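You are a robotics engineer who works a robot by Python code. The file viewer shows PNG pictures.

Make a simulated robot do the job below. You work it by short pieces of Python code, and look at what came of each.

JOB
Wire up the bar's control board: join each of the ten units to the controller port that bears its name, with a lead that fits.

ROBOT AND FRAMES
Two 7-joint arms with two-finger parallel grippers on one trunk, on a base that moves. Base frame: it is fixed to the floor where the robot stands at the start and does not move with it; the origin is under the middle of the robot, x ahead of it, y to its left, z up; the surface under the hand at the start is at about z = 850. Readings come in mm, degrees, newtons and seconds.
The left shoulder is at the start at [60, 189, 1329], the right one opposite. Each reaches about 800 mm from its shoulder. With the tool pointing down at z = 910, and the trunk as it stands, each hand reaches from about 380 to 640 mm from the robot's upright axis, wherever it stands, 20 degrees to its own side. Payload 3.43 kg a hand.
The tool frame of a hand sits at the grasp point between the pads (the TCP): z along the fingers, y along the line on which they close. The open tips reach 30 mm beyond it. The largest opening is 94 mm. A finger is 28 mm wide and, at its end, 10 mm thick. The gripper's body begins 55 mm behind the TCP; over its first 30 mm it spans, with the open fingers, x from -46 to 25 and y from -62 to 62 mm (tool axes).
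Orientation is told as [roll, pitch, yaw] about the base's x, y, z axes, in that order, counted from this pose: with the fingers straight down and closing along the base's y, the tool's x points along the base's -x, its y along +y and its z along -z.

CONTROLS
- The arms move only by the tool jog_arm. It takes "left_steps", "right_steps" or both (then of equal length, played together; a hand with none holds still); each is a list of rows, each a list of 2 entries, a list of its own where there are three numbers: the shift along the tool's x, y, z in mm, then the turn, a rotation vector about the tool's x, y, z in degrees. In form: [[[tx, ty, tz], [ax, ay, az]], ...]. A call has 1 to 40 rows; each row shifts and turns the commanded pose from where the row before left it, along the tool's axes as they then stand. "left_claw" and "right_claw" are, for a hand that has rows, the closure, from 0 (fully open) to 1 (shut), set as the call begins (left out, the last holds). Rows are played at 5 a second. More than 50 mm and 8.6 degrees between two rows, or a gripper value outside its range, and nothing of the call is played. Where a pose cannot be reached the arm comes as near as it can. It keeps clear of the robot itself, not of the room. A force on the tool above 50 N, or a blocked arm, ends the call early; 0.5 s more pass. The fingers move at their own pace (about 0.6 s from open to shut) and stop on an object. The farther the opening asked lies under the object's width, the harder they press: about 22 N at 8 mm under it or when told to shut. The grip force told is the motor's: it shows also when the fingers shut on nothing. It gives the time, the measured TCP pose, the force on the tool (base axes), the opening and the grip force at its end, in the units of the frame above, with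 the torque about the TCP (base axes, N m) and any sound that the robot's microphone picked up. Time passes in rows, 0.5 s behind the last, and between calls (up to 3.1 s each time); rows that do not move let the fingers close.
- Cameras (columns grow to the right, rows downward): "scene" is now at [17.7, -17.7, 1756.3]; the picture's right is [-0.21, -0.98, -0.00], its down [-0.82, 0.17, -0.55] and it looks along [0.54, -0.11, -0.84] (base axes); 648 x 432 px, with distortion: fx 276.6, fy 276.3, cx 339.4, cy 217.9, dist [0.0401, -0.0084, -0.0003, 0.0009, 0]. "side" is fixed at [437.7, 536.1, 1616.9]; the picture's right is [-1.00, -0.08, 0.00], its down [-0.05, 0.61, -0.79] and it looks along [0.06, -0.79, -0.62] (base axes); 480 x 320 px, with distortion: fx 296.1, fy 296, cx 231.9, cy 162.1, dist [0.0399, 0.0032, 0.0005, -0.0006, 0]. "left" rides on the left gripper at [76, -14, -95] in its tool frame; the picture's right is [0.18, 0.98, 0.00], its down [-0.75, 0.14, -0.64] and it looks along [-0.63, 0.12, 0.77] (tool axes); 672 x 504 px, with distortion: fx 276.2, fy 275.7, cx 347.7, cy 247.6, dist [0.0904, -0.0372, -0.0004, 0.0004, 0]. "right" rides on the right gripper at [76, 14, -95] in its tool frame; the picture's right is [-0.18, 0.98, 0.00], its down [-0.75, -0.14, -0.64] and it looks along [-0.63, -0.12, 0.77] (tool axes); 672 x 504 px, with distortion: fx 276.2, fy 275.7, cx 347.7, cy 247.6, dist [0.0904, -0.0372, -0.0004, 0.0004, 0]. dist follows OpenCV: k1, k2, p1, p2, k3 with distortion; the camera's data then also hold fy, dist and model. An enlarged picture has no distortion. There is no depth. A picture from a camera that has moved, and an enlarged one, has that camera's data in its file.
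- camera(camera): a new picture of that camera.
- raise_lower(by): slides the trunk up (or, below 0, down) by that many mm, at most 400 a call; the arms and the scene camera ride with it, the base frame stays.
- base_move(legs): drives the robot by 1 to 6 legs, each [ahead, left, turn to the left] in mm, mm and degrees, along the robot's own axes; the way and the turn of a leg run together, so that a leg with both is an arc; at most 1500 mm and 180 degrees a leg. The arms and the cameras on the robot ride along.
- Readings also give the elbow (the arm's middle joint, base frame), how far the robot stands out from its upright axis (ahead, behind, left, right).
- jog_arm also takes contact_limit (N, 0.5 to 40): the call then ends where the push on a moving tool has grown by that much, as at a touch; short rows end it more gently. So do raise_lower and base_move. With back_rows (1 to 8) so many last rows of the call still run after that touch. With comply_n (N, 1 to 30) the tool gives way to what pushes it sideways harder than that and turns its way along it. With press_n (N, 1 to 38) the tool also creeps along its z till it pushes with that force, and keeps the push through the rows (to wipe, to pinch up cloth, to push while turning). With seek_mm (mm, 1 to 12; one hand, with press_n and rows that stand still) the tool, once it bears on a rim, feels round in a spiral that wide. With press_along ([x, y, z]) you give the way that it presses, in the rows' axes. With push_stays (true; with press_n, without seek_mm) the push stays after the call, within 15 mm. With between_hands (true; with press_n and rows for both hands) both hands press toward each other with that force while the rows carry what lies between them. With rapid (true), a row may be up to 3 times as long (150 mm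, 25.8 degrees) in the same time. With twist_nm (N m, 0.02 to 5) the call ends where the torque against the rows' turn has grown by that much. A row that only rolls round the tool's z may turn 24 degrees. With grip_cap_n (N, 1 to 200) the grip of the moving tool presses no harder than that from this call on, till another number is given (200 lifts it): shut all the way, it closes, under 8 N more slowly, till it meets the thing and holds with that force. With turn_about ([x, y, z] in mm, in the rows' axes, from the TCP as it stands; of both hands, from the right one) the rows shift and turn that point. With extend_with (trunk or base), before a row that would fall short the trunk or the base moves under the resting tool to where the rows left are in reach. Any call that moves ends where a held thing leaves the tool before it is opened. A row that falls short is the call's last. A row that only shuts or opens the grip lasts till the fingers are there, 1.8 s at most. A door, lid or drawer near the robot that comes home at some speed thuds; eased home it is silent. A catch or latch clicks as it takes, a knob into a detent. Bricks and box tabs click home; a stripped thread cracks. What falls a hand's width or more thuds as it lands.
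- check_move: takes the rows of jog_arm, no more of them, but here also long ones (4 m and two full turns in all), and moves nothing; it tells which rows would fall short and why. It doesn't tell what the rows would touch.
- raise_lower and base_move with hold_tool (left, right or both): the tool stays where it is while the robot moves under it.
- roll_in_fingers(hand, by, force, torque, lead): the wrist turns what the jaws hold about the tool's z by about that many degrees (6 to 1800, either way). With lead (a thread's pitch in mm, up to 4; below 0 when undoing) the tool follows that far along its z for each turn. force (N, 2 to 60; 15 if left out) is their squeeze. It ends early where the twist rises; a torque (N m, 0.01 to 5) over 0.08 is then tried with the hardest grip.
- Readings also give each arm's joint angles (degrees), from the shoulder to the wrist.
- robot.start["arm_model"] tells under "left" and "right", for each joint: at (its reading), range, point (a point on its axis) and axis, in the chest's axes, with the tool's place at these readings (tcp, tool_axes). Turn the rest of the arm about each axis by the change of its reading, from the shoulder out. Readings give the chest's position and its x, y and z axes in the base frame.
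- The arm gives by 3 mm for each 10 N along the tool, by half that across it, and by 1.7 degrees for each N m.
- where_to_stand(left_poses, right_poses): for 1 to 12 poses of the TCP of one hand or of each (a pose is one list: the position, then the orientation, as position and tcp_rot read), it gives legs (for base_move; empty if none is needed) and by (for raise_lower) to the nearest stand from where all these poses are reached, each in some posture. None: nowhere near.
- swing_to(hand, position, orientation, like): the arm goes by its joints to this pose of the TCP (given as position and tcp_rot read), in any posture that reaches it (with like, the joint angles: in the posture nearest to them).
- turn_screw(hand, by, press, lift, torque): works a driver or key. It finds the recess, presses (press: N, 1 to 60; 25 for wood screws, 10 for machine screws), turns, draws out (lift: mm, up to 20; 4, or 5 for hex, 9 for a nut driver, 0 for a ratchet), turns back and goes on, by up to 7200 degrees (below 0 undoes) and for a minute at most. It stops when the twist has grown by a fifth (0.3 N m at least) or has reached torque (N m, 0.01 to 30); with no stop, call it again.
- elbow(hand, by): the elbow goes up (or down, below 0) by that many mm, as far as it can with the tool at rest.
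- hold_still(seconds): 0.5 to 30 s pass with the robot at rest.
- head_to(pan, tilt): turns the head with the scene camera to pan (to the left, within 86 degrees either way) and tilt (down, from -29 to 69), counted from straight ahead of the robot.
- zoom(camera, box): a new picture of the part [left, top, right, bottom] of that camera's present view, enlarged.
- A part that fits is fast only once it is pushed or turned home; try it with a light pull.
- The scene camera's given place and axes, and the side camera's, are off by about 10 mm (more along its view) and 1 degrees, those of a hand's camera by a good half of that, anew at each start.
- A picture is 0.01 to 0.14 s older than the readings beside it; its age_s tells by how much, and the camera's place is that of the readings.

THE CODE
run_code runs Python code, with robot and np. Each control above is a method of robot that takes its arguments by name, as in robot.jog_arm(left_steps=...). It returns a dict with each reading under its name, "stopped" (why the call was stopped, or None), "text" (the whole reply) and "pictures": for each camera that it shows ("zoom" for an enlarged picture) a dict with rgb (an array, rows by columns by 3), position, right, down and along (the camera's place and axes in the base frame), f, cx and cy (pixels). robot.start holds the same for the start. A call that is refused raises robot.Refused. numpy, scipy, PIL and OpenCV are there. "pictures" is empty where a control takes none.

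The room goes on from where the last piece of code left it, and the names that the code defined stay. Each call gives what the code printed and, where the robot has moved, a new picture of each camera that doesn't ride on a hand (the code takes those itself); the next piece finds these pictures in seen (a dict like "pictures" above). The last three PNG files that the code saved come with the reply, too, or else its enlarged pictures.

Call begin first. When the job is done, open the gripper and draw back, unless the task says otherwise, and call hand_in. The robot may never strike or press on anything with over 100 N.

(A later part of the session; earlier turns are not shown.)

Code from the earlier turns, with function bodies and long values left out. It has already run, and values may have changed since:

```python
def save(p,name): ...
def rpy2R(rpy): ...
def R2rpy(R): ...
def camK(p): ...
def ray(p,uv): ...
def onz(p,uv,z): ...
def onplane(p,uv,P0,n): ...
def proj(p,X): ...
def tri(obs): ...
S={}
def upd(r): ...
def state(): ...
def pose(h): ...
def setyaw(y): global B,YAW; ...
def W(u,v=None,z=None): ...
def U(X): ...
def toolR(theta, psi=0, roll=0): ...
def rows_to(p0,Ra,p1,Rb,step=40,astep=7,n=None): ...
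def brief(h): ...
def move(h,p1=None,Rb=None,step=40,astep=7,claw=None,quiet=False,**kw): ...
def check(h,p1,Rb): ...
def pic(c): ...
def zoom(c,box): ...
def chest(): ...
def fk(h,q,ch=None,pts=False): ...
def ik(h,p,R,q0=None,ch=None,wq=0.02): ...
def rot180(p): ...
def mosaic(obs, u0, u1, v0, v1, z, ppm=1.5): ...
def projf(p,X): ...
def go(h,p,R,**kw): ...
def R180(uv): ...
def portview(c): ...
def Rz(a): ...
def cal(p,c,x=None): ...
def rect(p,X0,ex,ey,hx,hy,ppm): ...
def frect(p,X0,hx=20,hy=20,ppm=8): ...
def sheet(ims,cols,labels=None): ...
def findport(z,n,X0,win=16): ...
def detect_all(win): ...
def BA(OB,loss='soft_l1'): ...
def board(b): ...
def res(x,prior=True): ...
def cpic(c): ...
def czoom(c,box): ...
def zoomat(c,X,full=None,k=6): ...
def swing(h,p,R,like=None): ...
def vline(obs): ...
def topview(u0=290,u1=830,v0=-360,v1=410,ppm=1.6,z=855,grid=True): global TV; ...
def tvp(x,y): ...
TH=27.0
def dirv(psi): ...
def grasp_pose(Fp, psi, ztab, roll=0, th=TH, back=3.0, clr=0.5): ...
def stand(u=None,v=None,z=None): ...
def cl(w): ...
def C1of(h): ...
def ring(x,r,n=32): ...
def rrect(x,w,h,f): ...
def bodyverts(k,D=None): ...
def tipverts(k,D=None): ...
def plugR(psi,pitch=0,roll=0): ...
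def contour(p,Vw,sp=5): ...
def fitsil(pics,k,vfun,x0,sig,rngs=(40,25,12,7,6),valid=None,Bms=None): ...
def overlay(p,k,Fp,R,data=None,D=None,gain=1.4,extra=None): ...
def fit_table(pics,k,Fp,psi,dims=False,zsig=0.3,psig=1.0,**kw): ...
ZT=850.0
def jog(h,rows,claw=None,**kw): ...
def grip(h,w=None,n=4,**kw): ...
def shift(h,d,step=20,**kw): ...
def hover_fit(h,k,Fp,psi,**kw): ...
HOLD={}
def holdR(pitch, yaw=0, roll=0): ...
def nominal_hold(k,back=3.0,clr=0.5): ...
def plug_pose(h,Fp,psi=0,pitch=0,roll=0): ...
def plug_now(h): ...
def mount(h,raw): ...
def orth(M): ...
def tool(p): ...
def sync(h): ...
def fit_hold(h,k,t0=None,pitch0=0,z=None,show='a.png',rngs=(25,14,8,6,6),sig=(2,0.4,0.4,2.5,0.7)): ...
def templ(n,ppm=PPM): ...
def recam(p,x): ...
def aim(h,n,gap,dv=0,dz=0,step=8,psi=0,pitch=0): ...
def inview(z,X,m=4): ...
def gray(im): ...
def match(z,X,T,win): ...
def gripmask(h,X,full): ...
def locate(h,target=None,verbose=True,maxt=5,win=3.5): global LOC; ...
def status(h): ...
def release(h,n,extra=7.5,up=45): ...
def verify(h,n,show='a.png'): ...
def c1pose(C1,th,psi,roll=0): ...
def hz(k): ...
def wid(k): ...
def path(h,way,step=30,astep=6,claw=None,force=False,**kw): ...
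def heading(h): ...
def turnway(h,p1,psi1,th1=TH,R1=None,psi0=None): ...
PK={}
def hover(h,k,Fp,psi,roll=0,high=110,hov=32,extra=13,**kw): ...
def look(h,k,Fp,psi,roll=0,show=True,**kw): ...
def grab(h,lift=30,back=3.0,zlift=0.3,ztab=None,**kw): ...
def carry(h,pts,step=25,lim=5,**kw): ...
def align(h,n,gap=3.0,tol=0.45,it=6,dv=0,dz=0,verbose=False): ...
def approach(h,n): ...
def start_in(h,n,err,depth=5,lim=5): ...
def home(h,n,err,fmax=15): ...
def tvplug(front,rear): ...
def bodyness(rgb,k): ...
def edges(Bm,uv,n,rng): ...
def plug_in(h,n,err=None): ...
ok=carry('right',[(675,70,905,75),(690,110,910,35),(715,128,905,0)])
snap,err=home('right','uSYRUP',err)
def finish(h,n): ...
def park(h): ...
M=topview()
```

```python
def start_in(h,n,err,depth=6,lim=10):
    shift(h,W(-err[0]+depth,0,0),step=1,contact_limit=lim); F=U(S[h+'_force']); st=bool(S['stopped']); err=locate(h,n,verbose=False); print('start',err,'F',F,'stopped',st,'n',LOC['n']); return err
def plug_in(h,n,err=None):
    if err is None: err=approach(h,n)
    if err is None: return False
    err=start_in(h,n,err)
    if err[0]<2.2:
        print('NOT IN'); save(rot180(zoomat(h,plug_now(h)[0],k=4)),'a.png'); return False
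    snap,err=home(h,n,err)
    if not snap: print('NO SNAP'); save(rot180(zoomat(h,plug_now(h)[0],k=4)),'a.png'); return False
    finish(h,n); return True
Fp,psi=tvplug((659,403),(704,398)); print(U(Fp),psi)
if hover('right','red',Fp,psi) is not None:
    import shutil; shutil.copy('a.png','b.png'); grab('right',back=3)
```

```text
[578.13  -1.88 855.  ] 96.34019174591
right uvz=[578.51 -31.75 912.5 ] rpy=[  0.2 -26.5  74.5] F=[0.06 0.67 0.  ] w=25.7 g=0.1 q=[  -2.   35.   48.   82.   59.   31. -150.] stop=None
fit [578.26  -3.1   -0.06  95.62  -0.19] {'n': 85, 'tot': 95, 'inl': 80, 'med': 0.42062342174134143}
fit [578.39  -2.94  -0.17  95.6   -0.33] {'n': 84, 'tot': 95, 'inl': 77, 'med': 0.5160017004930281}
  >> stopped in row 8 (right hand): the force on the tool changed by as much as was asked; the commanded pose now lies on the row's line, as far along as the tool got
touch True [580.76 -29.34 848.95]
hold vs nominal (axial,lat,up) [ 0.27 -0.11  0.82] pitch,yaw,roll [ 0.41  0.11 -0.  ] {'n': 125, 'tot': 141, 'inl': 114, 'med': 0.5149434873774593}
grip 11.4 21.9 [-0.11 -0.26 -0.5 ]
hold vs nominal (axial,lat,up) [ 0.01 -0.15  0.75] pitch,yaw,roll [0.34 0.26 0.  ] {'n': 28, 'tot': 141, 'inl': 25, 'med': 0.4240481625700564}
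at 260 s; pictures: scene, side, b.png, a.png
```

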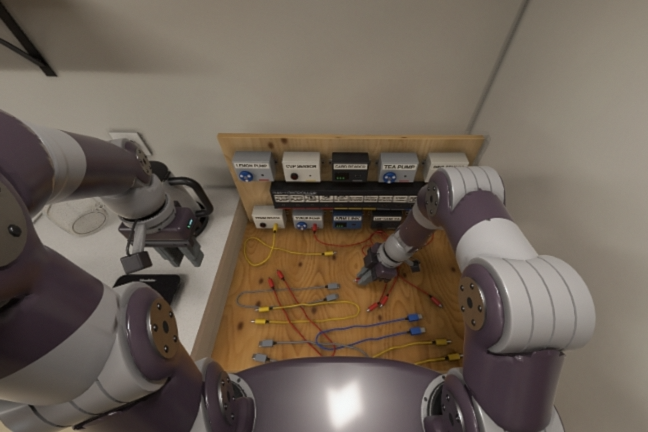

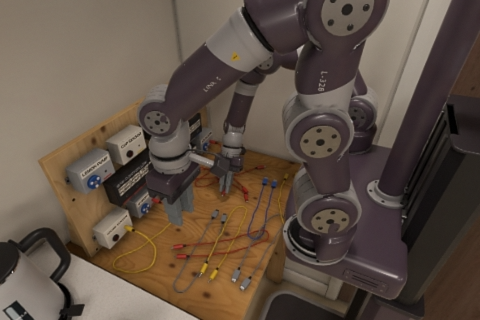

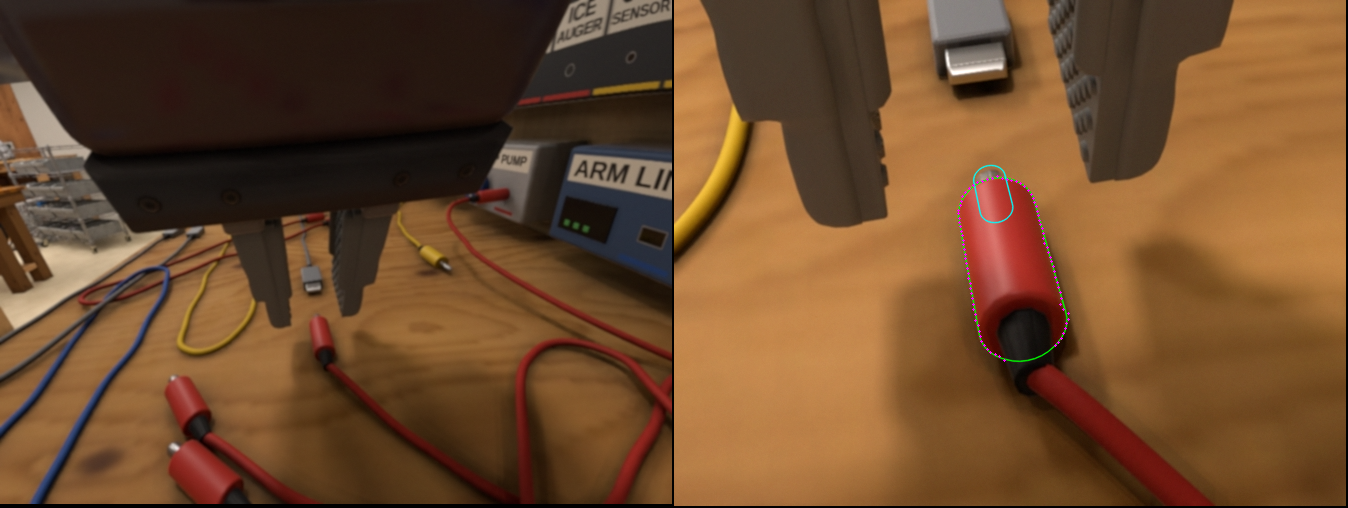

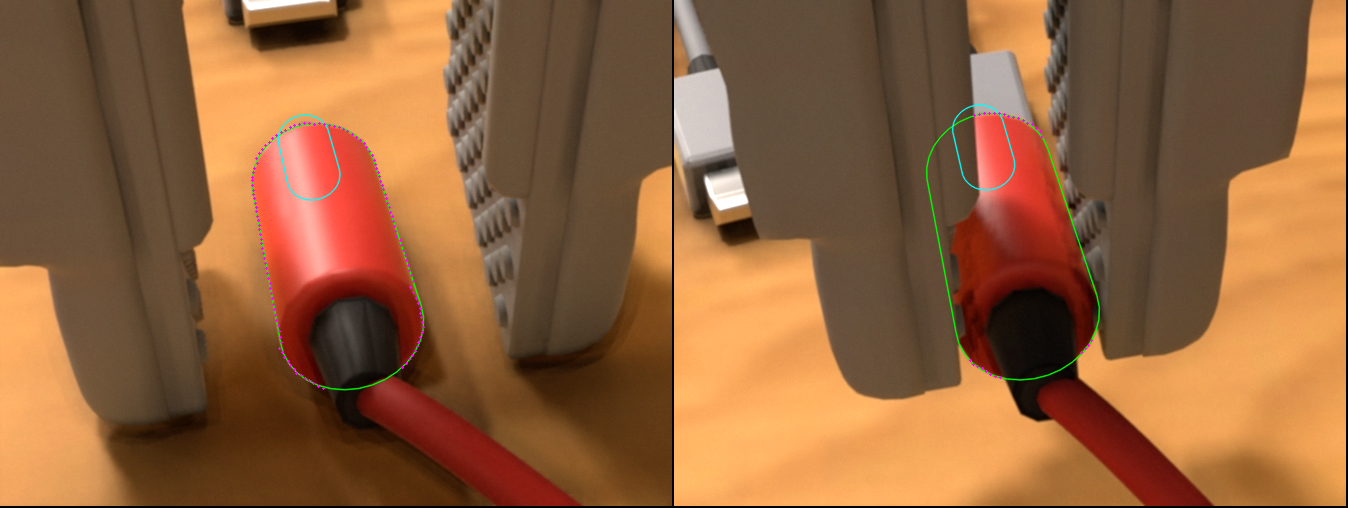

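```python
ok=carry('right',[(590,70,895,95),(620,150,925,65),(680,205,980,25),(715,222,998,0)])
save(rot180(cpic('right')),'b.png')
save(czoom('side',[90,130,290,290]),'a.png')
```

```text
right uvz=[ 685.8   225.69 1024.6 ] rpy=[  0.3 -26.6 -22. ] F=[-0.3  -0.33 -0.3 ] w=11.3 g=22.0 q=[ -45.   66.  -16.   83.  144.  -32. -106.] stop=None
at 274 s; pictures: scene, side, b.png, a.png
```

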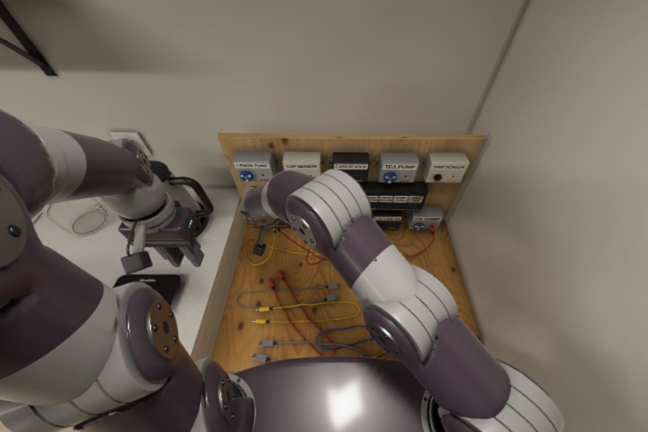

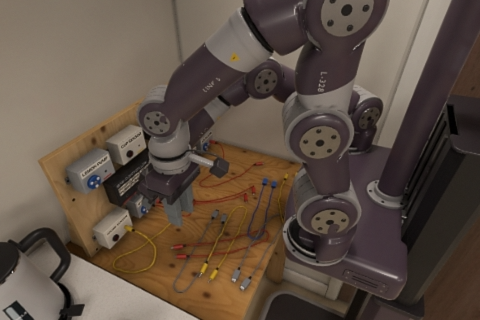

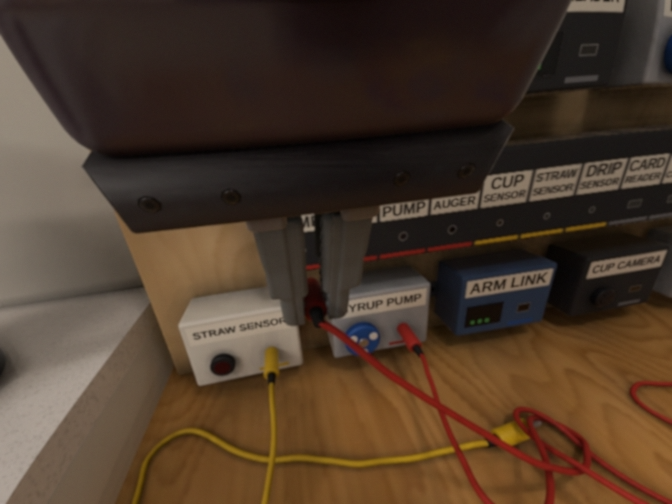

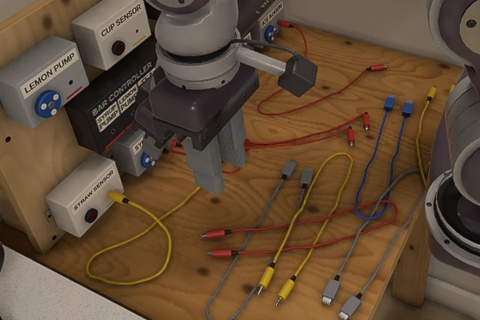

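```python
plug_in('right','cSYRUP')
```

```text
right uvz=[ 726.3   218.39 1023.4 ] rpy=[  0.1 -26.5 -22. ] F=[ 0.72 -0.46 -0.2 ] w=11.3 g=21.8 q=[ -41.   72.  -17.   72.  150.  -36. -116.] stop=None
loc 191/192/217 rms 0.08 corr [-0.07 -0.03  0.01] [-0.43  0.33  0.88] sd [0.04 0.02 0.03] | tip-port [-15.96  -4.11   0.66] ypr [ 0.14 -0.19  0.17]
aligned 2 n 190 sd [0.04 0.02 0.02] [-2.55 -0.42  0.13] [-0.22  0.02 -0.34]
start [3.06 0.18 0.81] F [-5.37  1.3  -0.1 ] stopped False n 180
  push [4.51 0.26 0.56] F [-10.19   2.61   0.2 ] ang [-0.05 -0.5  -0.3 ] snap False
  >> heard: snap
  push [8.91 0.22 0.39] F [-8.93  2.14  0.  ] ang [-0.08 -0.44 -0.32] snap True
  push [9.01 0.26 0.11] F [-12.63   0.88  -0.2 ] ang [-0.18 -0.67 -0.42] snap True
   F [-10.53  -0.33   1.  ] T [-0.03  0.24 -0.01] w 11.3 stop False
   F [-0.35 -0.46  0.7 ] T [ 0.01 -0.02 -0.01] w 18.2 stop False
seat cSYRUP [ 0.99  0.14  0.25 -0.32  0.03] {'n': 90, 'tot': 112, 'inl': 72, 'med': 0.47511834621305454}
at 291 s; pictures: scene, side, a.png
```

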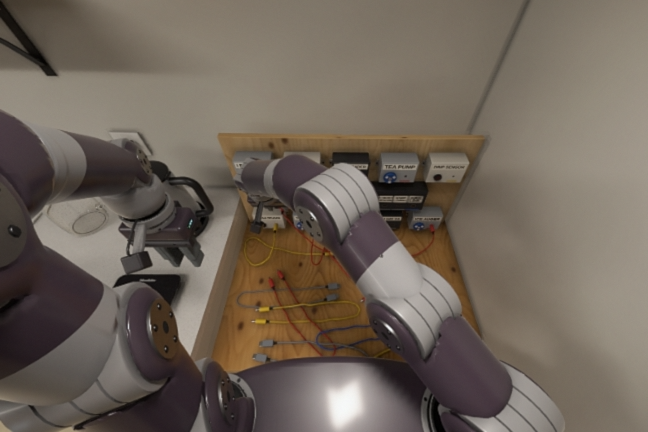

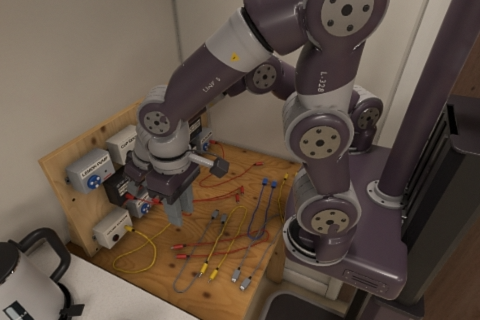

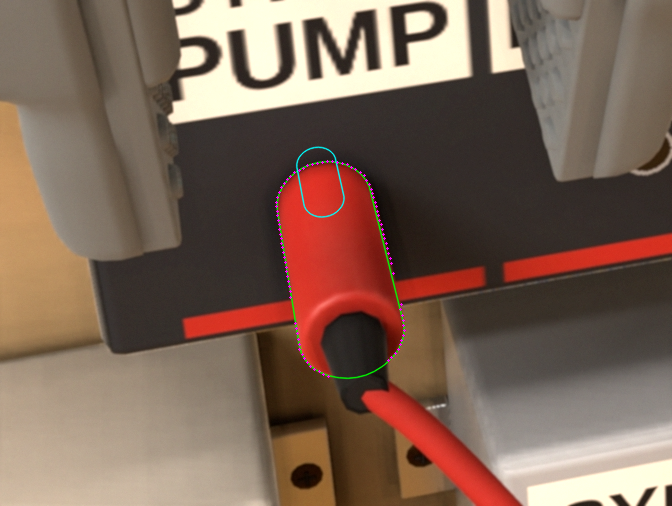

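```python
path('right',[(W(640,120,1110),toolR(22)),(W(600,-40,1120),toolR(15))]); park('right')
M=topview(); save(M,'b.png')
```

```text
CHECK: right hand would fall short: row 11 (row 11: joint 5 at its end (1 is at the shoulder); short by 23.0 mm and 1.0 degrees; another posture of the arm reaches the last pose; with extend_with the robot looks for a place from which the rows are in reach)
right uvz=[ 756.53  187.71 1101.8 ] rpy=[  3.6 -41.5 -20.4] F=[-8.54  3.59 -2.5 ] w=31.3 g=0.2 q=[-38.  58. -14.  87. 118. -24. -92.] stop=stopped (right hand): the force on the tool passed its limit at 57 N (the readings are from after the stop); the commanded pose is now the measured one
CHECK: right hand would fall short: row 7, 8, 9, 10, 11, 12 (row 7: joint 5 at its end (1 is at the shoulder); short by 26.0 mm and 2.0 degrees; another posture of the arm reaches the last pose; with extend_with the robot looks for a place from which the rows are in reach)
at 292 s; hardest force stop 57 N; pictures: scene, side, b.png
```

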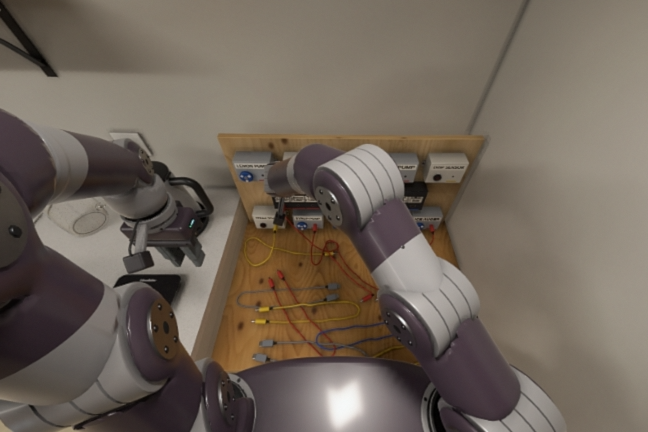

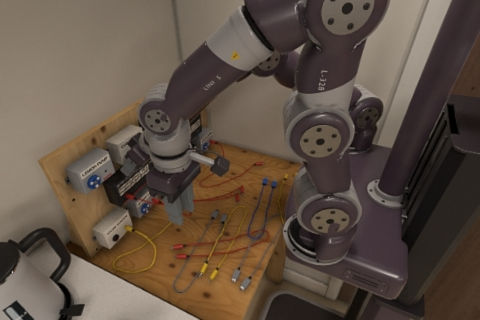

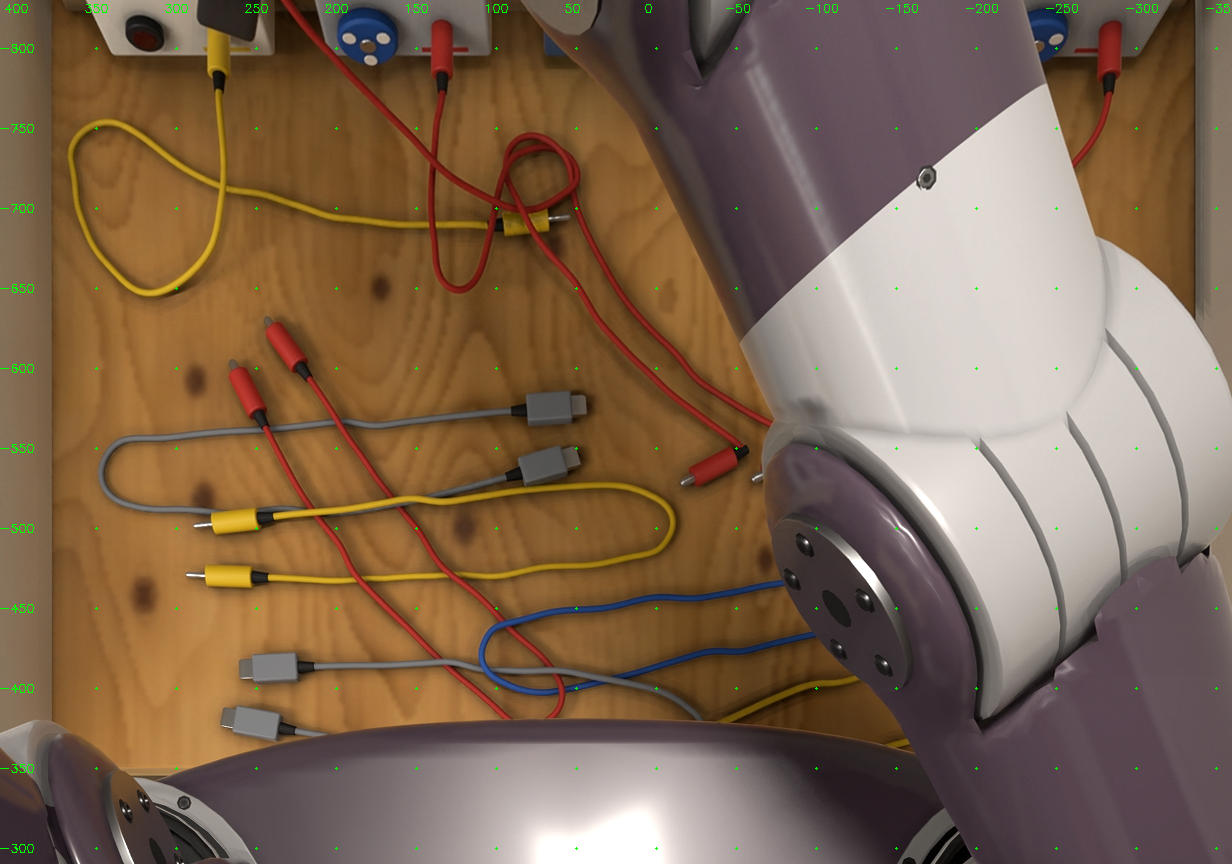

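```python
shift('right',W(-20,0,0),step=5); status('right')
_path=path
class Halt(Exception): pass
def path(h,way,**kw):
    if not _path(h,way,**kw): raise Halt('path failed')
    return True
_swing=swing
def swing(h,p,R,like=None):
    c=U(pose(h)[0]); t=U(p)
    if max(c[0],t[0])>610 or min(c[2],t[2])<1060: raise Halt('swing too near the board or bench')
    _swing(h,p,R,like)
    if S['stopped']: raise Halt('swing stopped')
path('right',[(W(660,150,1100),pose('right')[1])],step=20)
locate('right'); save(rot180(cpic('right')),'a.png')
save(czoom('side',[60,100,200,250]),'b.png')
```

```text
>> stops so far: 1, the hardest at 57 N
   F [-0.19 -0.61 -0.2 ] T [0.01 0.01 0.02] w 29.6 stop False
  >> stops so far: 1, the hardest at 57 N
right uvz=[ 659.44  147.97 1101.8 ] rpy=[  2.3 -42.7 -19.5] F=[ 0.39  0.91 -0.6 ] w=29.6 g=0.0 q=[-43.  41.  -6. 113.  80. -24. -48.] stop=None
loc 306/307/338 rms 0.08 corr [ 0.1  -0.1   0.09] [ 0.21 -0.    0.67] sd None
at 295 s; pictures: scene, side, a.png, b.png
```

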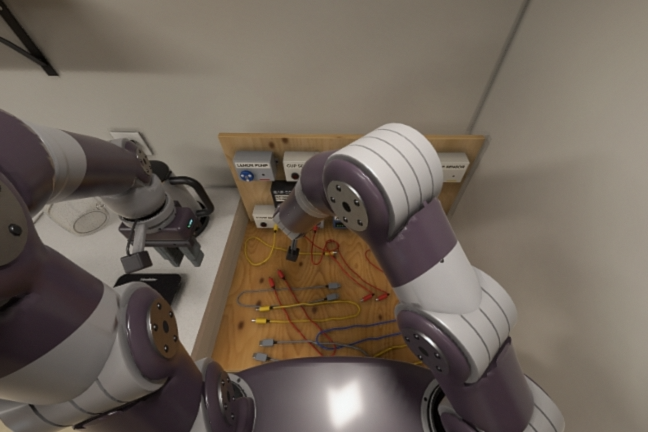

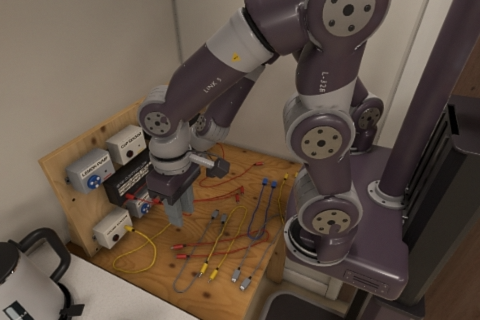

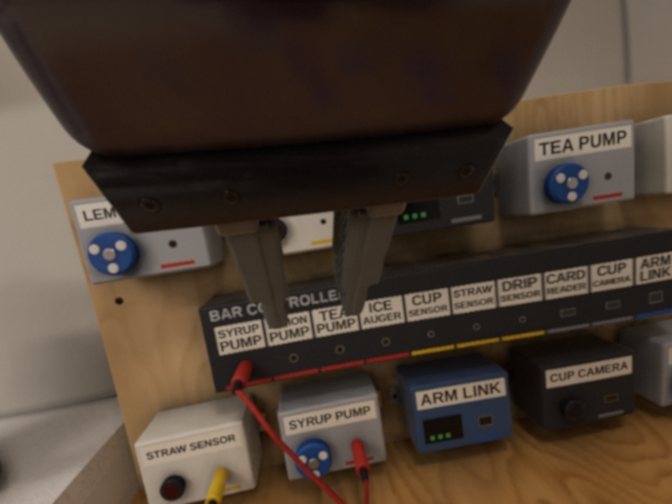

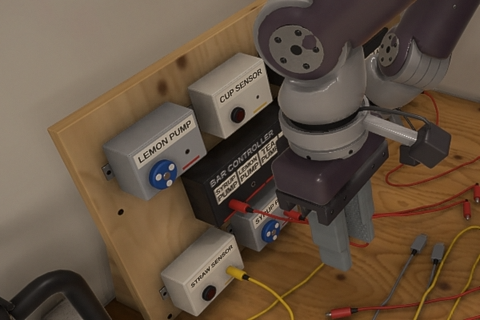

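```python
_jog=jog
def jog(h,rows,claw=None,**kw):
    a={h+'_steps':rows}
    if claw is not None: a[h+'_claw']=float(claw)
    a.update(kw)
    r=upd(robot.jog_arm(**a))
    ex=[l for l in r['text'].split('\n') if not any(l.startswith(s) for s in ('t:','left_','right_','trunk travel','robot x','stands out','chest ','head pan','left joints allow','right joints allow','stops so far'))]
    ex=[l.replace("the force on the tool changed by as much as was asked; the commanded pose now lies on the row's line, as far along as the tool got",'touch') for l in ex]
    if ex: print('  >>',' | '.join(ex))
    return r
def tryway(h,ways,**kw):
    for w in ways:
        p0,Ra=pose(h); rows=[]
        for p,R in w: rows+=rows_to(p0,Ra,np.array(p,float),R,kw.get('step',30),kw.get('astep',6)); p0,Ra=np.array(p,float),R
        if 'every row is in reach' in robot.check_move(**{h+'_steps':rows[:40]})['text']: return path(h,w,**kw)
    raise Halt('no way')
def park(h):
    c=U(np.array(S['chest position'])); p,R=pose(h); u=U(p); sg=1 if h=='left' else -1
    if u[0]>600 or u[2]<1070 or (h=='right' and u[1]<-100):
        ways=[]
        for vv in ([np.clip(u[1],-60,60),np.clip(u[1],-90,150)] if h=='right' else [np.clip(u[1],100,240),np.clip(u[1],0,260)]):
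            for RR in (R,toolR(np.degrees(np.arccos(-R[2,2]))+10,heading(h)),toolR(10,heading(h)),toolR(27,heading(h)-25*sg),toolR(27,heading(h)+25*sg)):
                ways.append([(W(min(u[0],670),u[1],max(u[2],1000)),R),(W(min(u[0],590),vv,max(u[2],1090)),RR)])
        tryway(h,ways,contact_limit=None) if False else tryway(h,ways)
    if h=='left':
        swing(h,W(c[0]+310,c[1]+290,c[2]-30),toolR(0),[20,-10,20,118,0,52,-20])
    else:
        swing(h,W(c[0]+370,-60,c[2]-70),toolR(0),[-10,10,0,125,0,45,10])
        path(h,[(W(c[0]+310,-215,c[2]-30),toolR(0))],step=45,astep=8)
park('right')
M=topview(); save(M,'b.png')
```

```text
right uvz=[ 593.32   60.63 1102.  ] rpy=[  2.3 -42.7 -19.4] F=[-0.07  1.26  0.  ] w=29.6 g=0.1 q=[-39.  25.   3. 134.  51. -29. -18.] stop=None
right uvz=[ 541.97  -61.84 1162.3 ] rpy=[ -0.1  -0.1 -21.6] F=[ 0.35 -0.07  0.3 ] w=29.6 g=0.1 q=[-14.  18. -10. 128.  -0.  44.  14.] stop=None
right uvz=[ 475.82 -214.67 1202.8 ] rpy=[  0.    0.2 -22.1] F=[-0.41 -0.59  0.3 ] w=29.6 g=0.1 q=[ 18.   4. -11. 136.   0.  51. -17.] stop=None
at 300 s; pictures: scene, side, b.png
```

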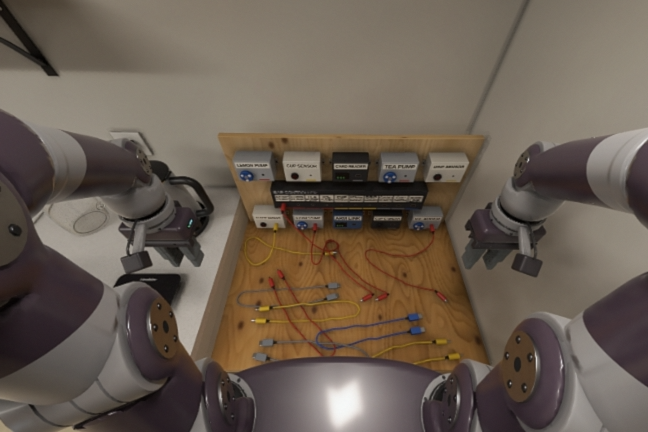

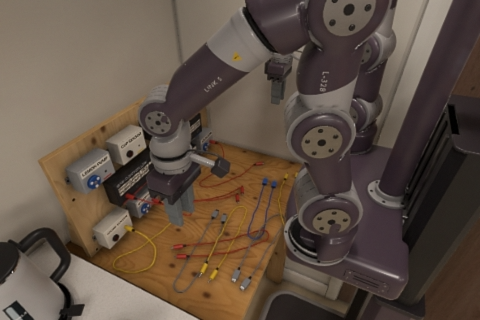

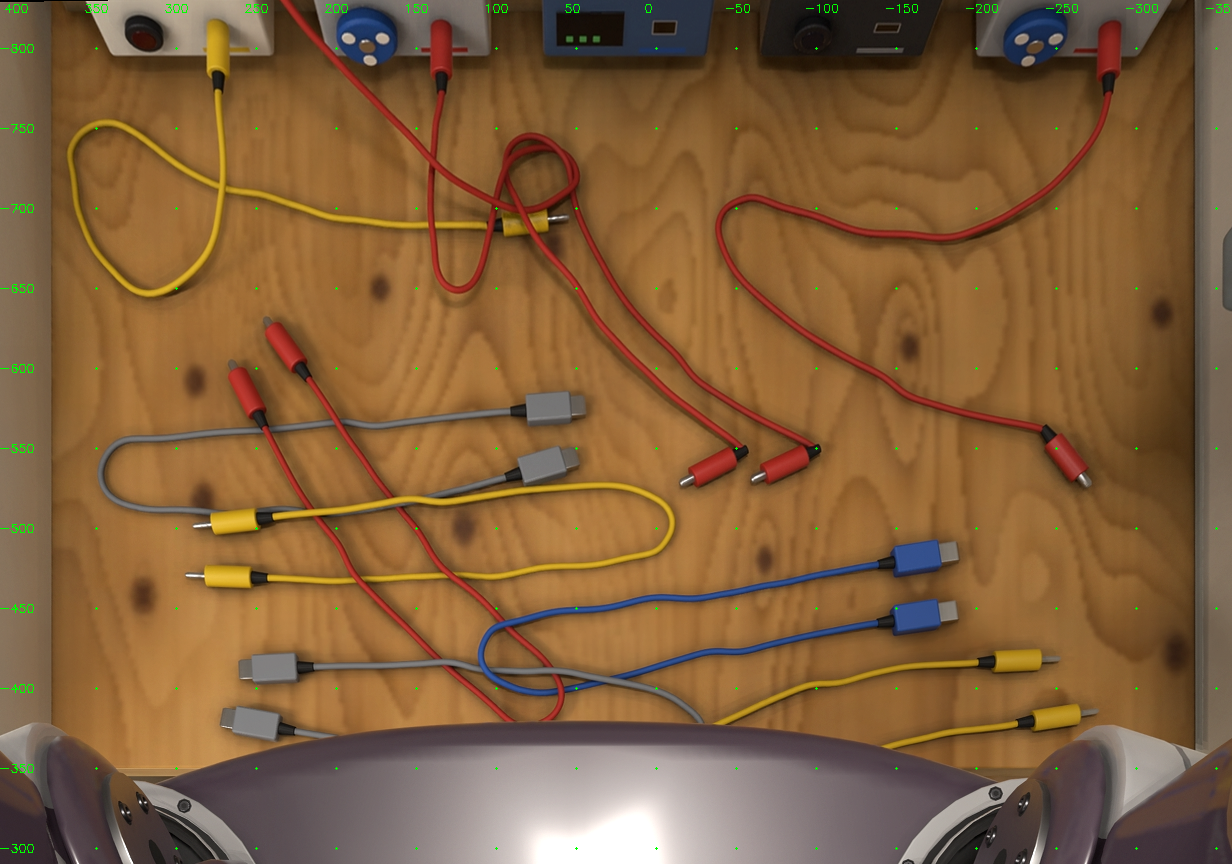

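```python
Fp,psi=tvplug((693,478),(733,457)); print(U(Fp),psi)
hover('right','red',Fp,psi,extra=11)
```

```text
[531.25 -23.12 855.  ] 117.69947280805499
right uvz=[547.62 -46.34 917.9 ] rpy=[  0.1 -27.   96. ] F=[ 0.26 -0.11 -0.7 ] w=23.1 g=0.1 q=[  -1.   44.   29.   96.   48.   34. -161.] stop=None
fit [531.66 -23.14  -0.19 117.56  -0.22] {'n': 80, 'tot': 97, 'inl': 79, 'med': 0.3987087133857561}
at 305 s; pictures: scene, side, a.png
```

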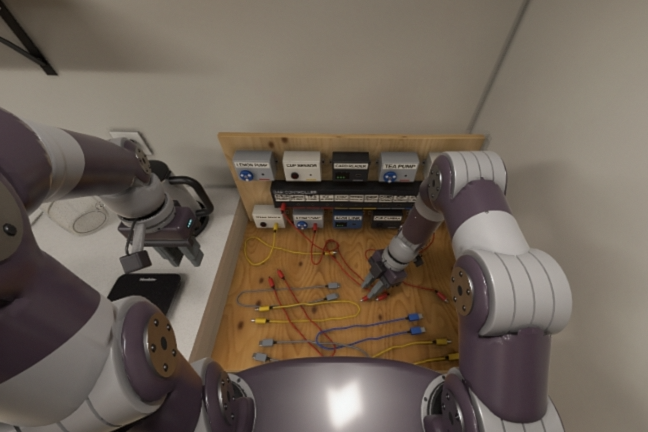

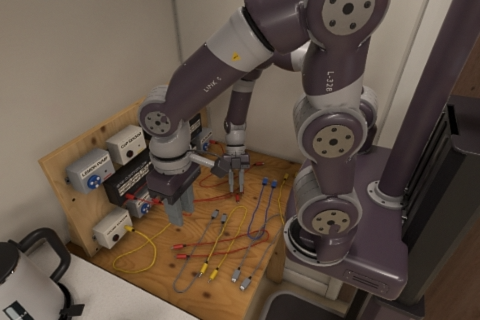

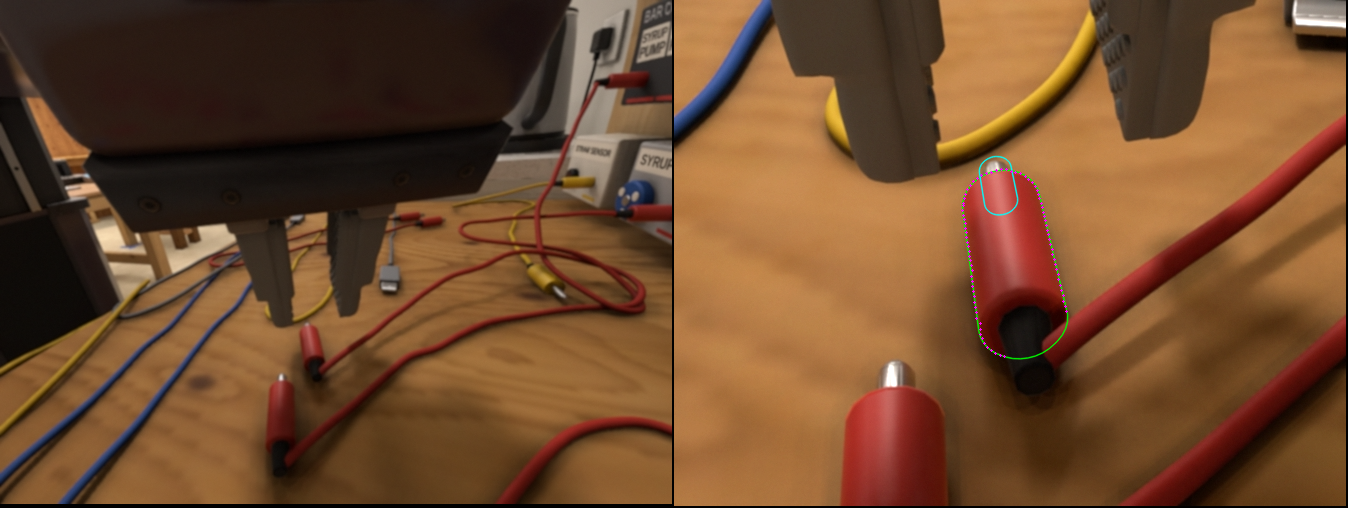

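```python
def sweep(h,pre=14,back=3,**kw):
    P=PK[h]; k=P['k']
    pg,Rg=grasp_pose(P['F'],P['psi'],ZT,roll=P['roll'],clr=0,back=back-pre)
    sync(h); move(h,pg+[0,0,16],Rg,step=8,astep=3,quiet=True); sync(h); move(h,pg+[0,0,5],Rg,step=5,quiet=True,contact_limit=6)
    shift(h,[0,0,-8],step=1,contact_limit=3); sync(h); print('touch',C1of(h)); shift(h,[0,0,1.0])
    shift(h,-dirv(P['psi'])*(pre+3),step=2,contact_limit=5); shift(h,dirv(P['psi'])*3,step=2)
    return look(h,k,P['F'],P['psi'],P['roll'],**kw)
sweep('right')
```

```text
>> stopped in row 8 (right hand): touch
touch [536.95 -32.98 848.44]
fit [529.19 -28.61   0.08 117.17   0.29] {'n': 81, 'tot': 99, 'inl': 76, 'med': 0.4403302034868805}
at 313 s; pictures: scene, side, a.png
```

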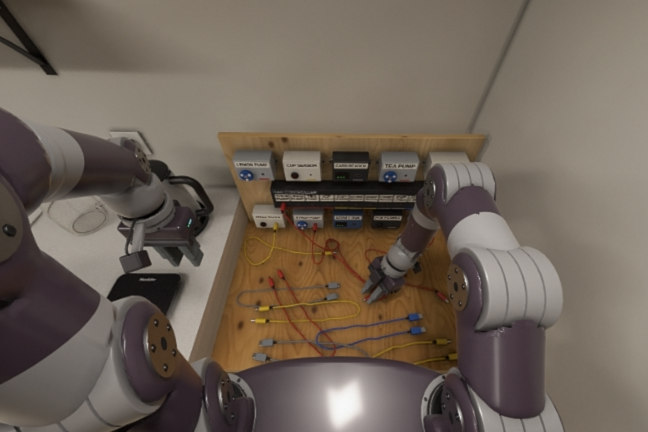

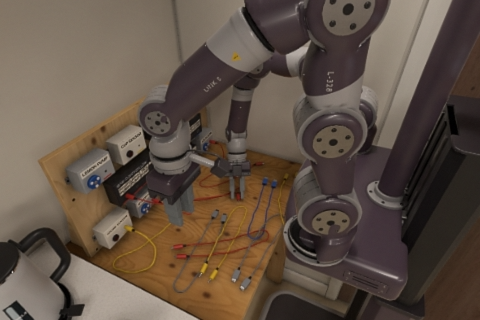

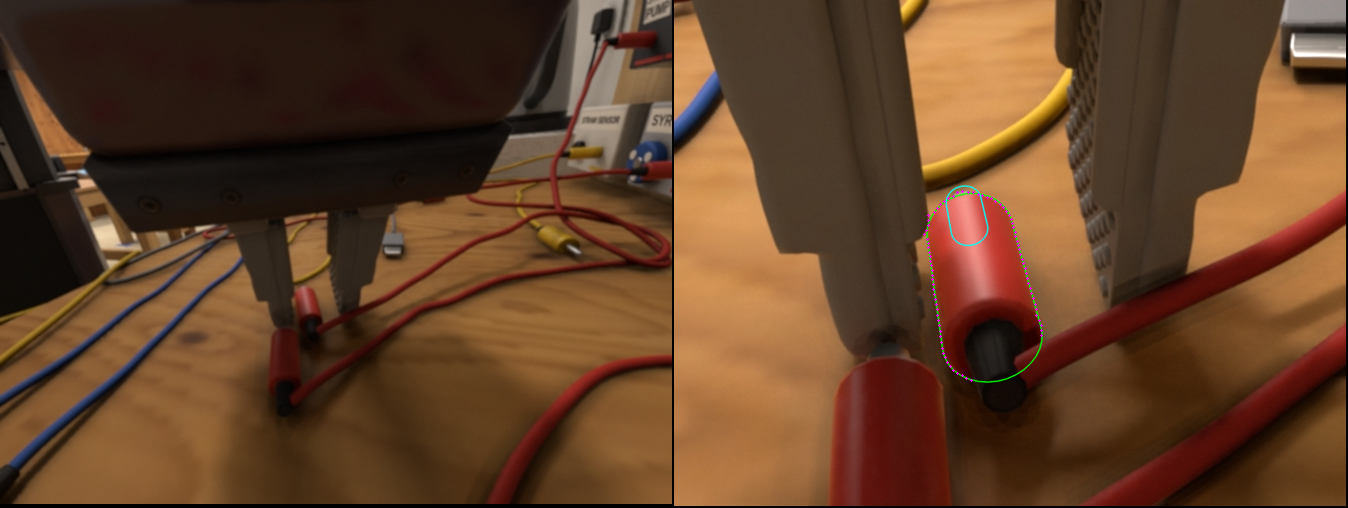

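```python
_gp=grasp_pose
def grasp_pose(Fp,psi,ztab,roll=0,th=None,back=3.0,clr=0.5): return _gp(Fp,psi,ztab,roll,TH if th is None else th,back,clr)
def turnway(h,p1,psi1,th1=None,R1=None,psi0=None):
    th1=TH if th1 is None else th1
    p0,Ra=pose(h); psi0=heading(h) if psi0 is None else psi0
    n=max(1,int(np.ceil(abs(psi1-psi0)/45))); th0=np.degrees(np.arccos(-Ra[2,2])); way=[]
    for i in range(1,n+1):
        f=i/n; way.append((p0+(p1-p0)*f,toolR(th0+(th1-th0)*f,psi0+(psi1-psi0)*f)))
    if R1 is not None: way[-1]=(p1,R1)
    return way
def close_on(h,lift=30,zlift=0.3,touch=True):
    P=PK[h]; k=P['k']; F,ps,x1=P['F'],P['psi'],P['x']
    touched=False
    if touch: shift(h,[0,0,-8],step=1,contact_limit=3); touched=bool(S['stopped'])
    sync(h); c1=C1of(h); print('touch',touched,c1)
    if zlift and touch: shift(h,[0,0,zlift])
    full=sync(h); p0,R_=pose(h); z=zoomat(h,F-dirv(ps)*14,full,k=6)
    dz=np.clip(c1[2]-0.4-ZT,-1.2,1.2) if touched and abs(c1[2]-ZT)<2.2 else 0
    t0=R_.T@(F+[0,0,dz*0.6]-p0); ims=[fit_hold(h,k,t0=t0,pitch0=x1[4],z=z,show=None,sig=(2,3,0.35,1.0,3),rngs=(40,25,14,8,6,6))]
    t0=HOLD[h]['t'].copy(); pit=HOLD[h]['x'][3]
    grip(h,n=5); print('grip',S[h+'_width'],S[h+'_grasp_force'],U(S[h+'_force']))
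    if abs(S[h+'_width']-(wid(k)-1.2))>2.5: print('odd width'); save(sheet(ims+[rot180(zoomat(h,F,k=4))],2),'a.png'); return False
    shift(h,[0,0,lift],step=8,contact_limit=6)
    ims.append(fit_hold(h,k,t0=t0,pitch0=pit,show=None,sig=(1.0,0.4,0.4,2.0,0.7)))
    save(sheet(ims,2),'a.png'); return True
sync('right'); P=PK['right']; print('C1 behind front face by',(U(P['F'])-C1of('right'))@U(dirv(P['psi'])))
TH=36.0
pg,Rg=grasp_pose(P['F'],P['psi'],ZT,clr=0,back=2.5)
move('right',pg+[0,0,1.5],Rg,step=2,astep=2,contact_limit=6)
look('right','red',P['F'],P['psi']); P=PK['right']; print('C1 behind front face by',(U(P['F'])-C1of('right'))@U(dirv(P['psi'])),C1of('right'))
```

```text
C1 behind front face by 22.56629976409308
right uvz=[546.21 -56.27 883.5 ] rpy=[ -0.1 -36.4  95.6] F=[-0.93  0.71  0.7 ] w=23.1 g=0.1 q=[   4.   53.   30.   86.   49.   42. -167.] stop=None err 2.7mm 0.4deg
fit [530.14 -31.53  -0.51 116.25  -0.12] {'n': 65, 'tot': 90, 'inl': 59, 'med': 0.509474976567111}
C1 behind front face by 22.800841562328753 [543.41 -50.4  849.95]
at 315 s; pictures: scene, side, a.png
```

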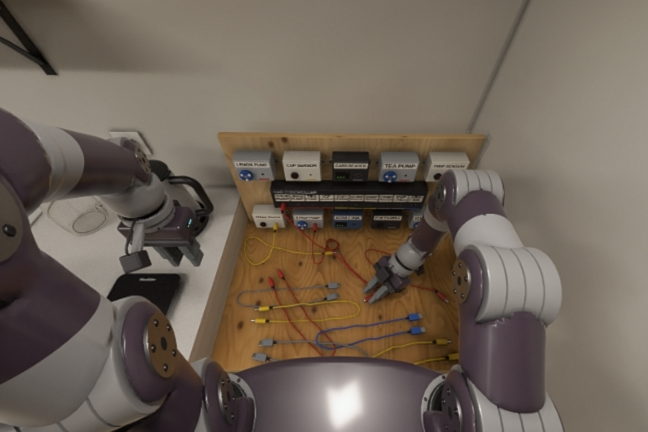

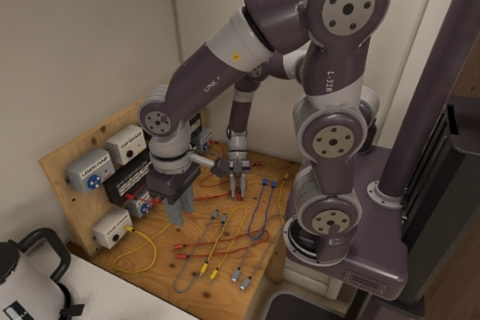

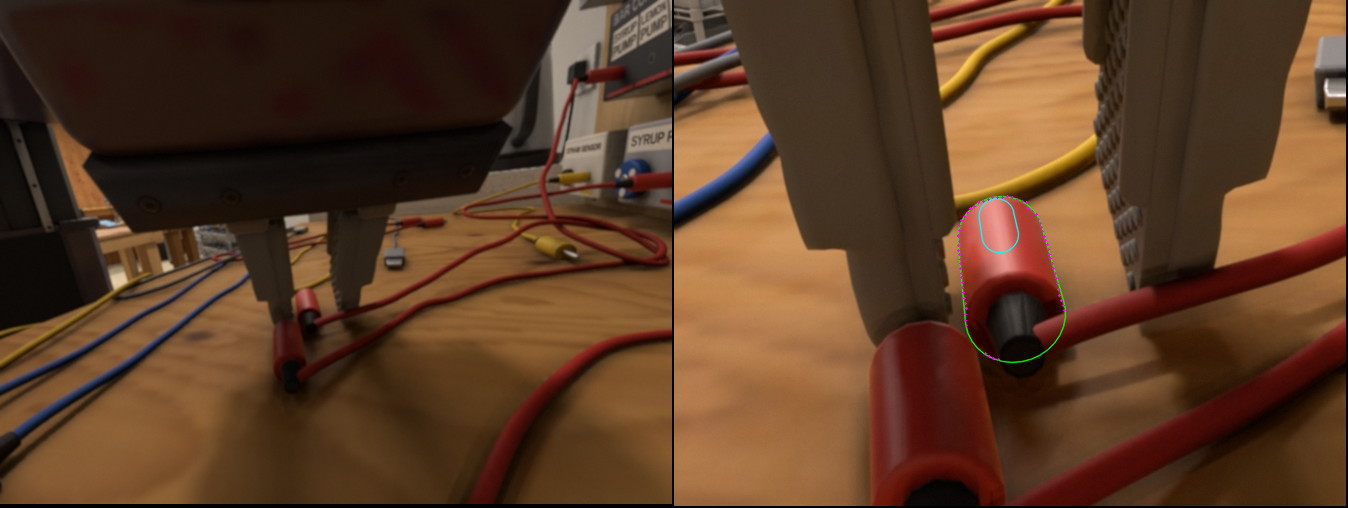

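```python
P=PK['right']; pg,Rg=grasp_pose(P['F'],P['psi'],ZT,clr=0,back=0.5); d=pg-pose('right')[0]; d[2]=0.5; shift('right',d)
close_on('right')
```

```text
>> stopped in row 4 (right hand): touch
touch True [538.33 -52.37 850.67]
hold vs nominal (axial,lat,up) [-1.25  0.37  0.44] pitch,yaw,roll [ 0.43 -1.24  0.  ] {'n': 96, 'tot': 132, 'inl': 94, 'med': 0.47606622610811655}
grip 12.0 21.6 [-0.09 -0.58 -0.7 ]
hold vs nominal (axial,lat,up) [-1.29 -0.46  0.56] pitch,yaw,roll [ 0.34 -0.24 -0.  ] {'n': 32, 'tot': 132, 'inl': 30, 'med': 0.4077815325350743}
at 320 s; pictures: scene, side, a.png
```

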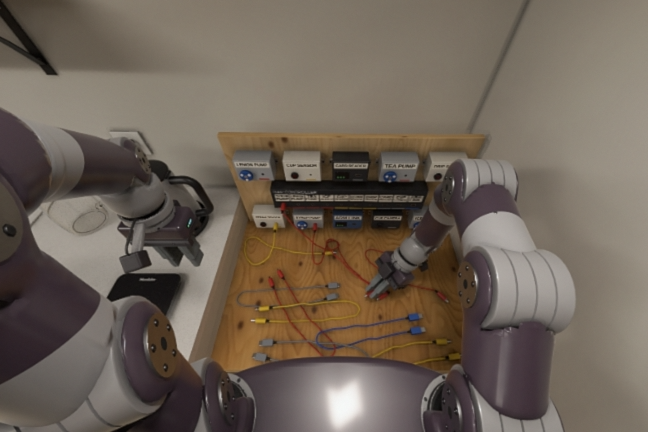

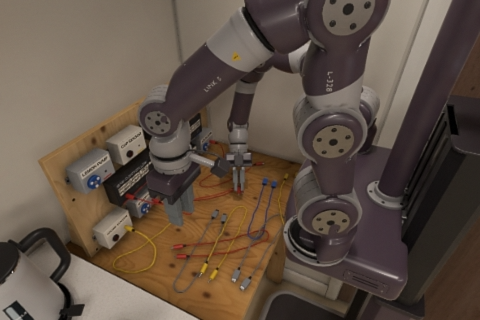

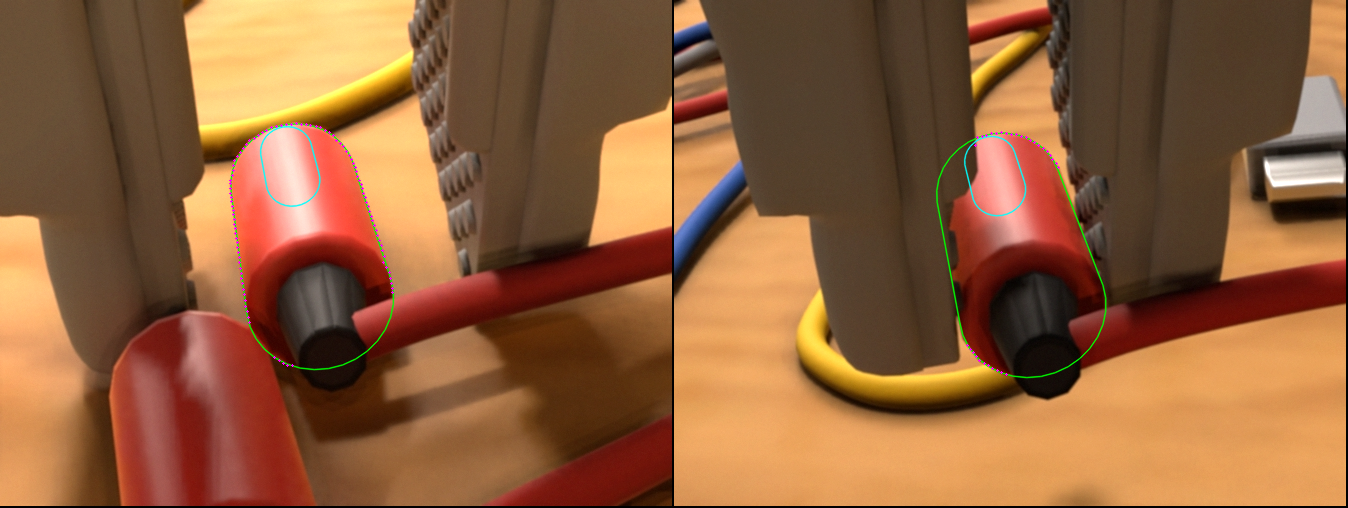

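```python
carry('right',[(560,20,930,90),(630,110,985,40),(705,175,1002,0)])
save(rot180(cpic('right')),'b.png')
```

```text
right uvz=[ 675.74  174.83 1025.9 ] rpy=[ -0.4 -35.8 -21.3] F=[ 0.24 -0.87 -0.5 ] w=12.0 g=21.5 q=[ -44.   22.   77.   26.  136.  -36. -104.] stop=None
at 333 s; pictures: scene, side, b.png
```

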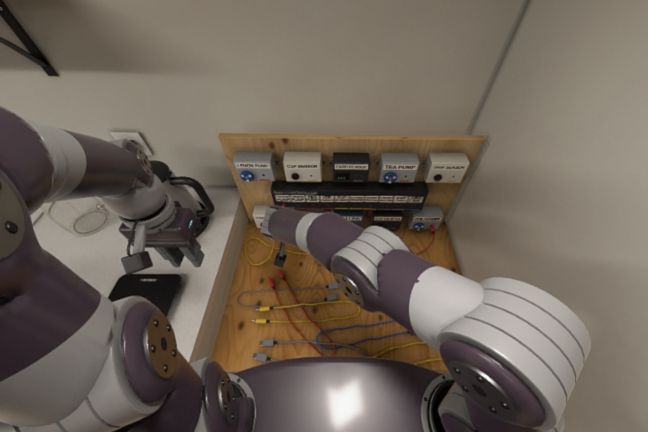

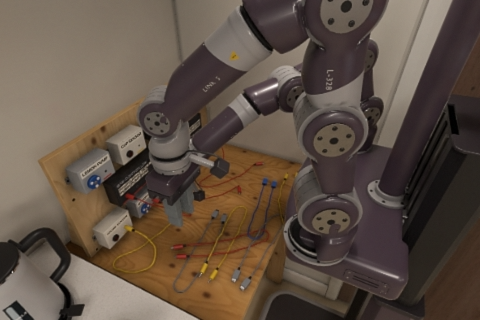

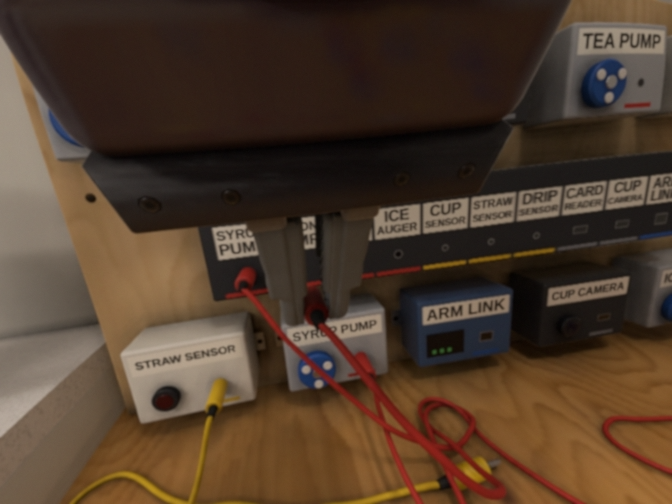

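```python
plug_in('right','cLEMON')
```

```text
right uvz=[ 722.36  178.91 1021.8 ] rpy=[  0.2 -35.7 -21.6] F=[ 0.13  0.48 -0.5 ] w=12.0 g=22.0 q=[ -40.   34.   65.   24.  140.  -35. -111.] stop=None
loc 224/224/266 rms 0.07 corr [-0.    0.06 -0.01] [ 1.55 -0.68  1.53] sd [0.03 0.01 0.02] | tip-port [-18.77   2.01   0.15] ypr [-0.1   0.03  0.17]
aligned 5 n 153 sd [0.03 0.02 0.02] [-3.61  0.01  0.24] [-0.11 -0.52  0.11]
start [ 4.05 -0.16  0.39] F [-4.72 -0.05  1.  ] stopped False n 149
  push [ 4.85 -0.13  0.38] F [-8.97 -2.61  1.7 ] ang [-0.28 -0.84 -0.06] snap False
  >> heard: snap
  push [ 9.23 -0.15  0.3 ] F [-9.08 -0.72 -0.1 ] ang [-0.11 -1.05  0.02] snap True
  push [ 9.9  -0.14  0.28] F [-10.18   0.14   0.1 ] ang [-0.12 -1.06  0.04] snap True
  push [ 9.95 -0.15  0.26] F [-13.63   0.7    0.4 ] ang [-0.13 -1.21  0.03] snap True
   F [-10.32   2.12   0.4 ] T [0.09 0.24 0.05] w 12.0 stop False
   F [0.46 0.72 0.  ] T [ 0.02 -0.03 -0.01] w 19.8 stop False
seat cLEMON [0.77 0.15 0.39 0.47 0.1 ] {'n': 91, 'tot': 115, 'inl': 67, 'med': 0.9689521502977813}
at 352 s; pictures: scene, side, a.png
```

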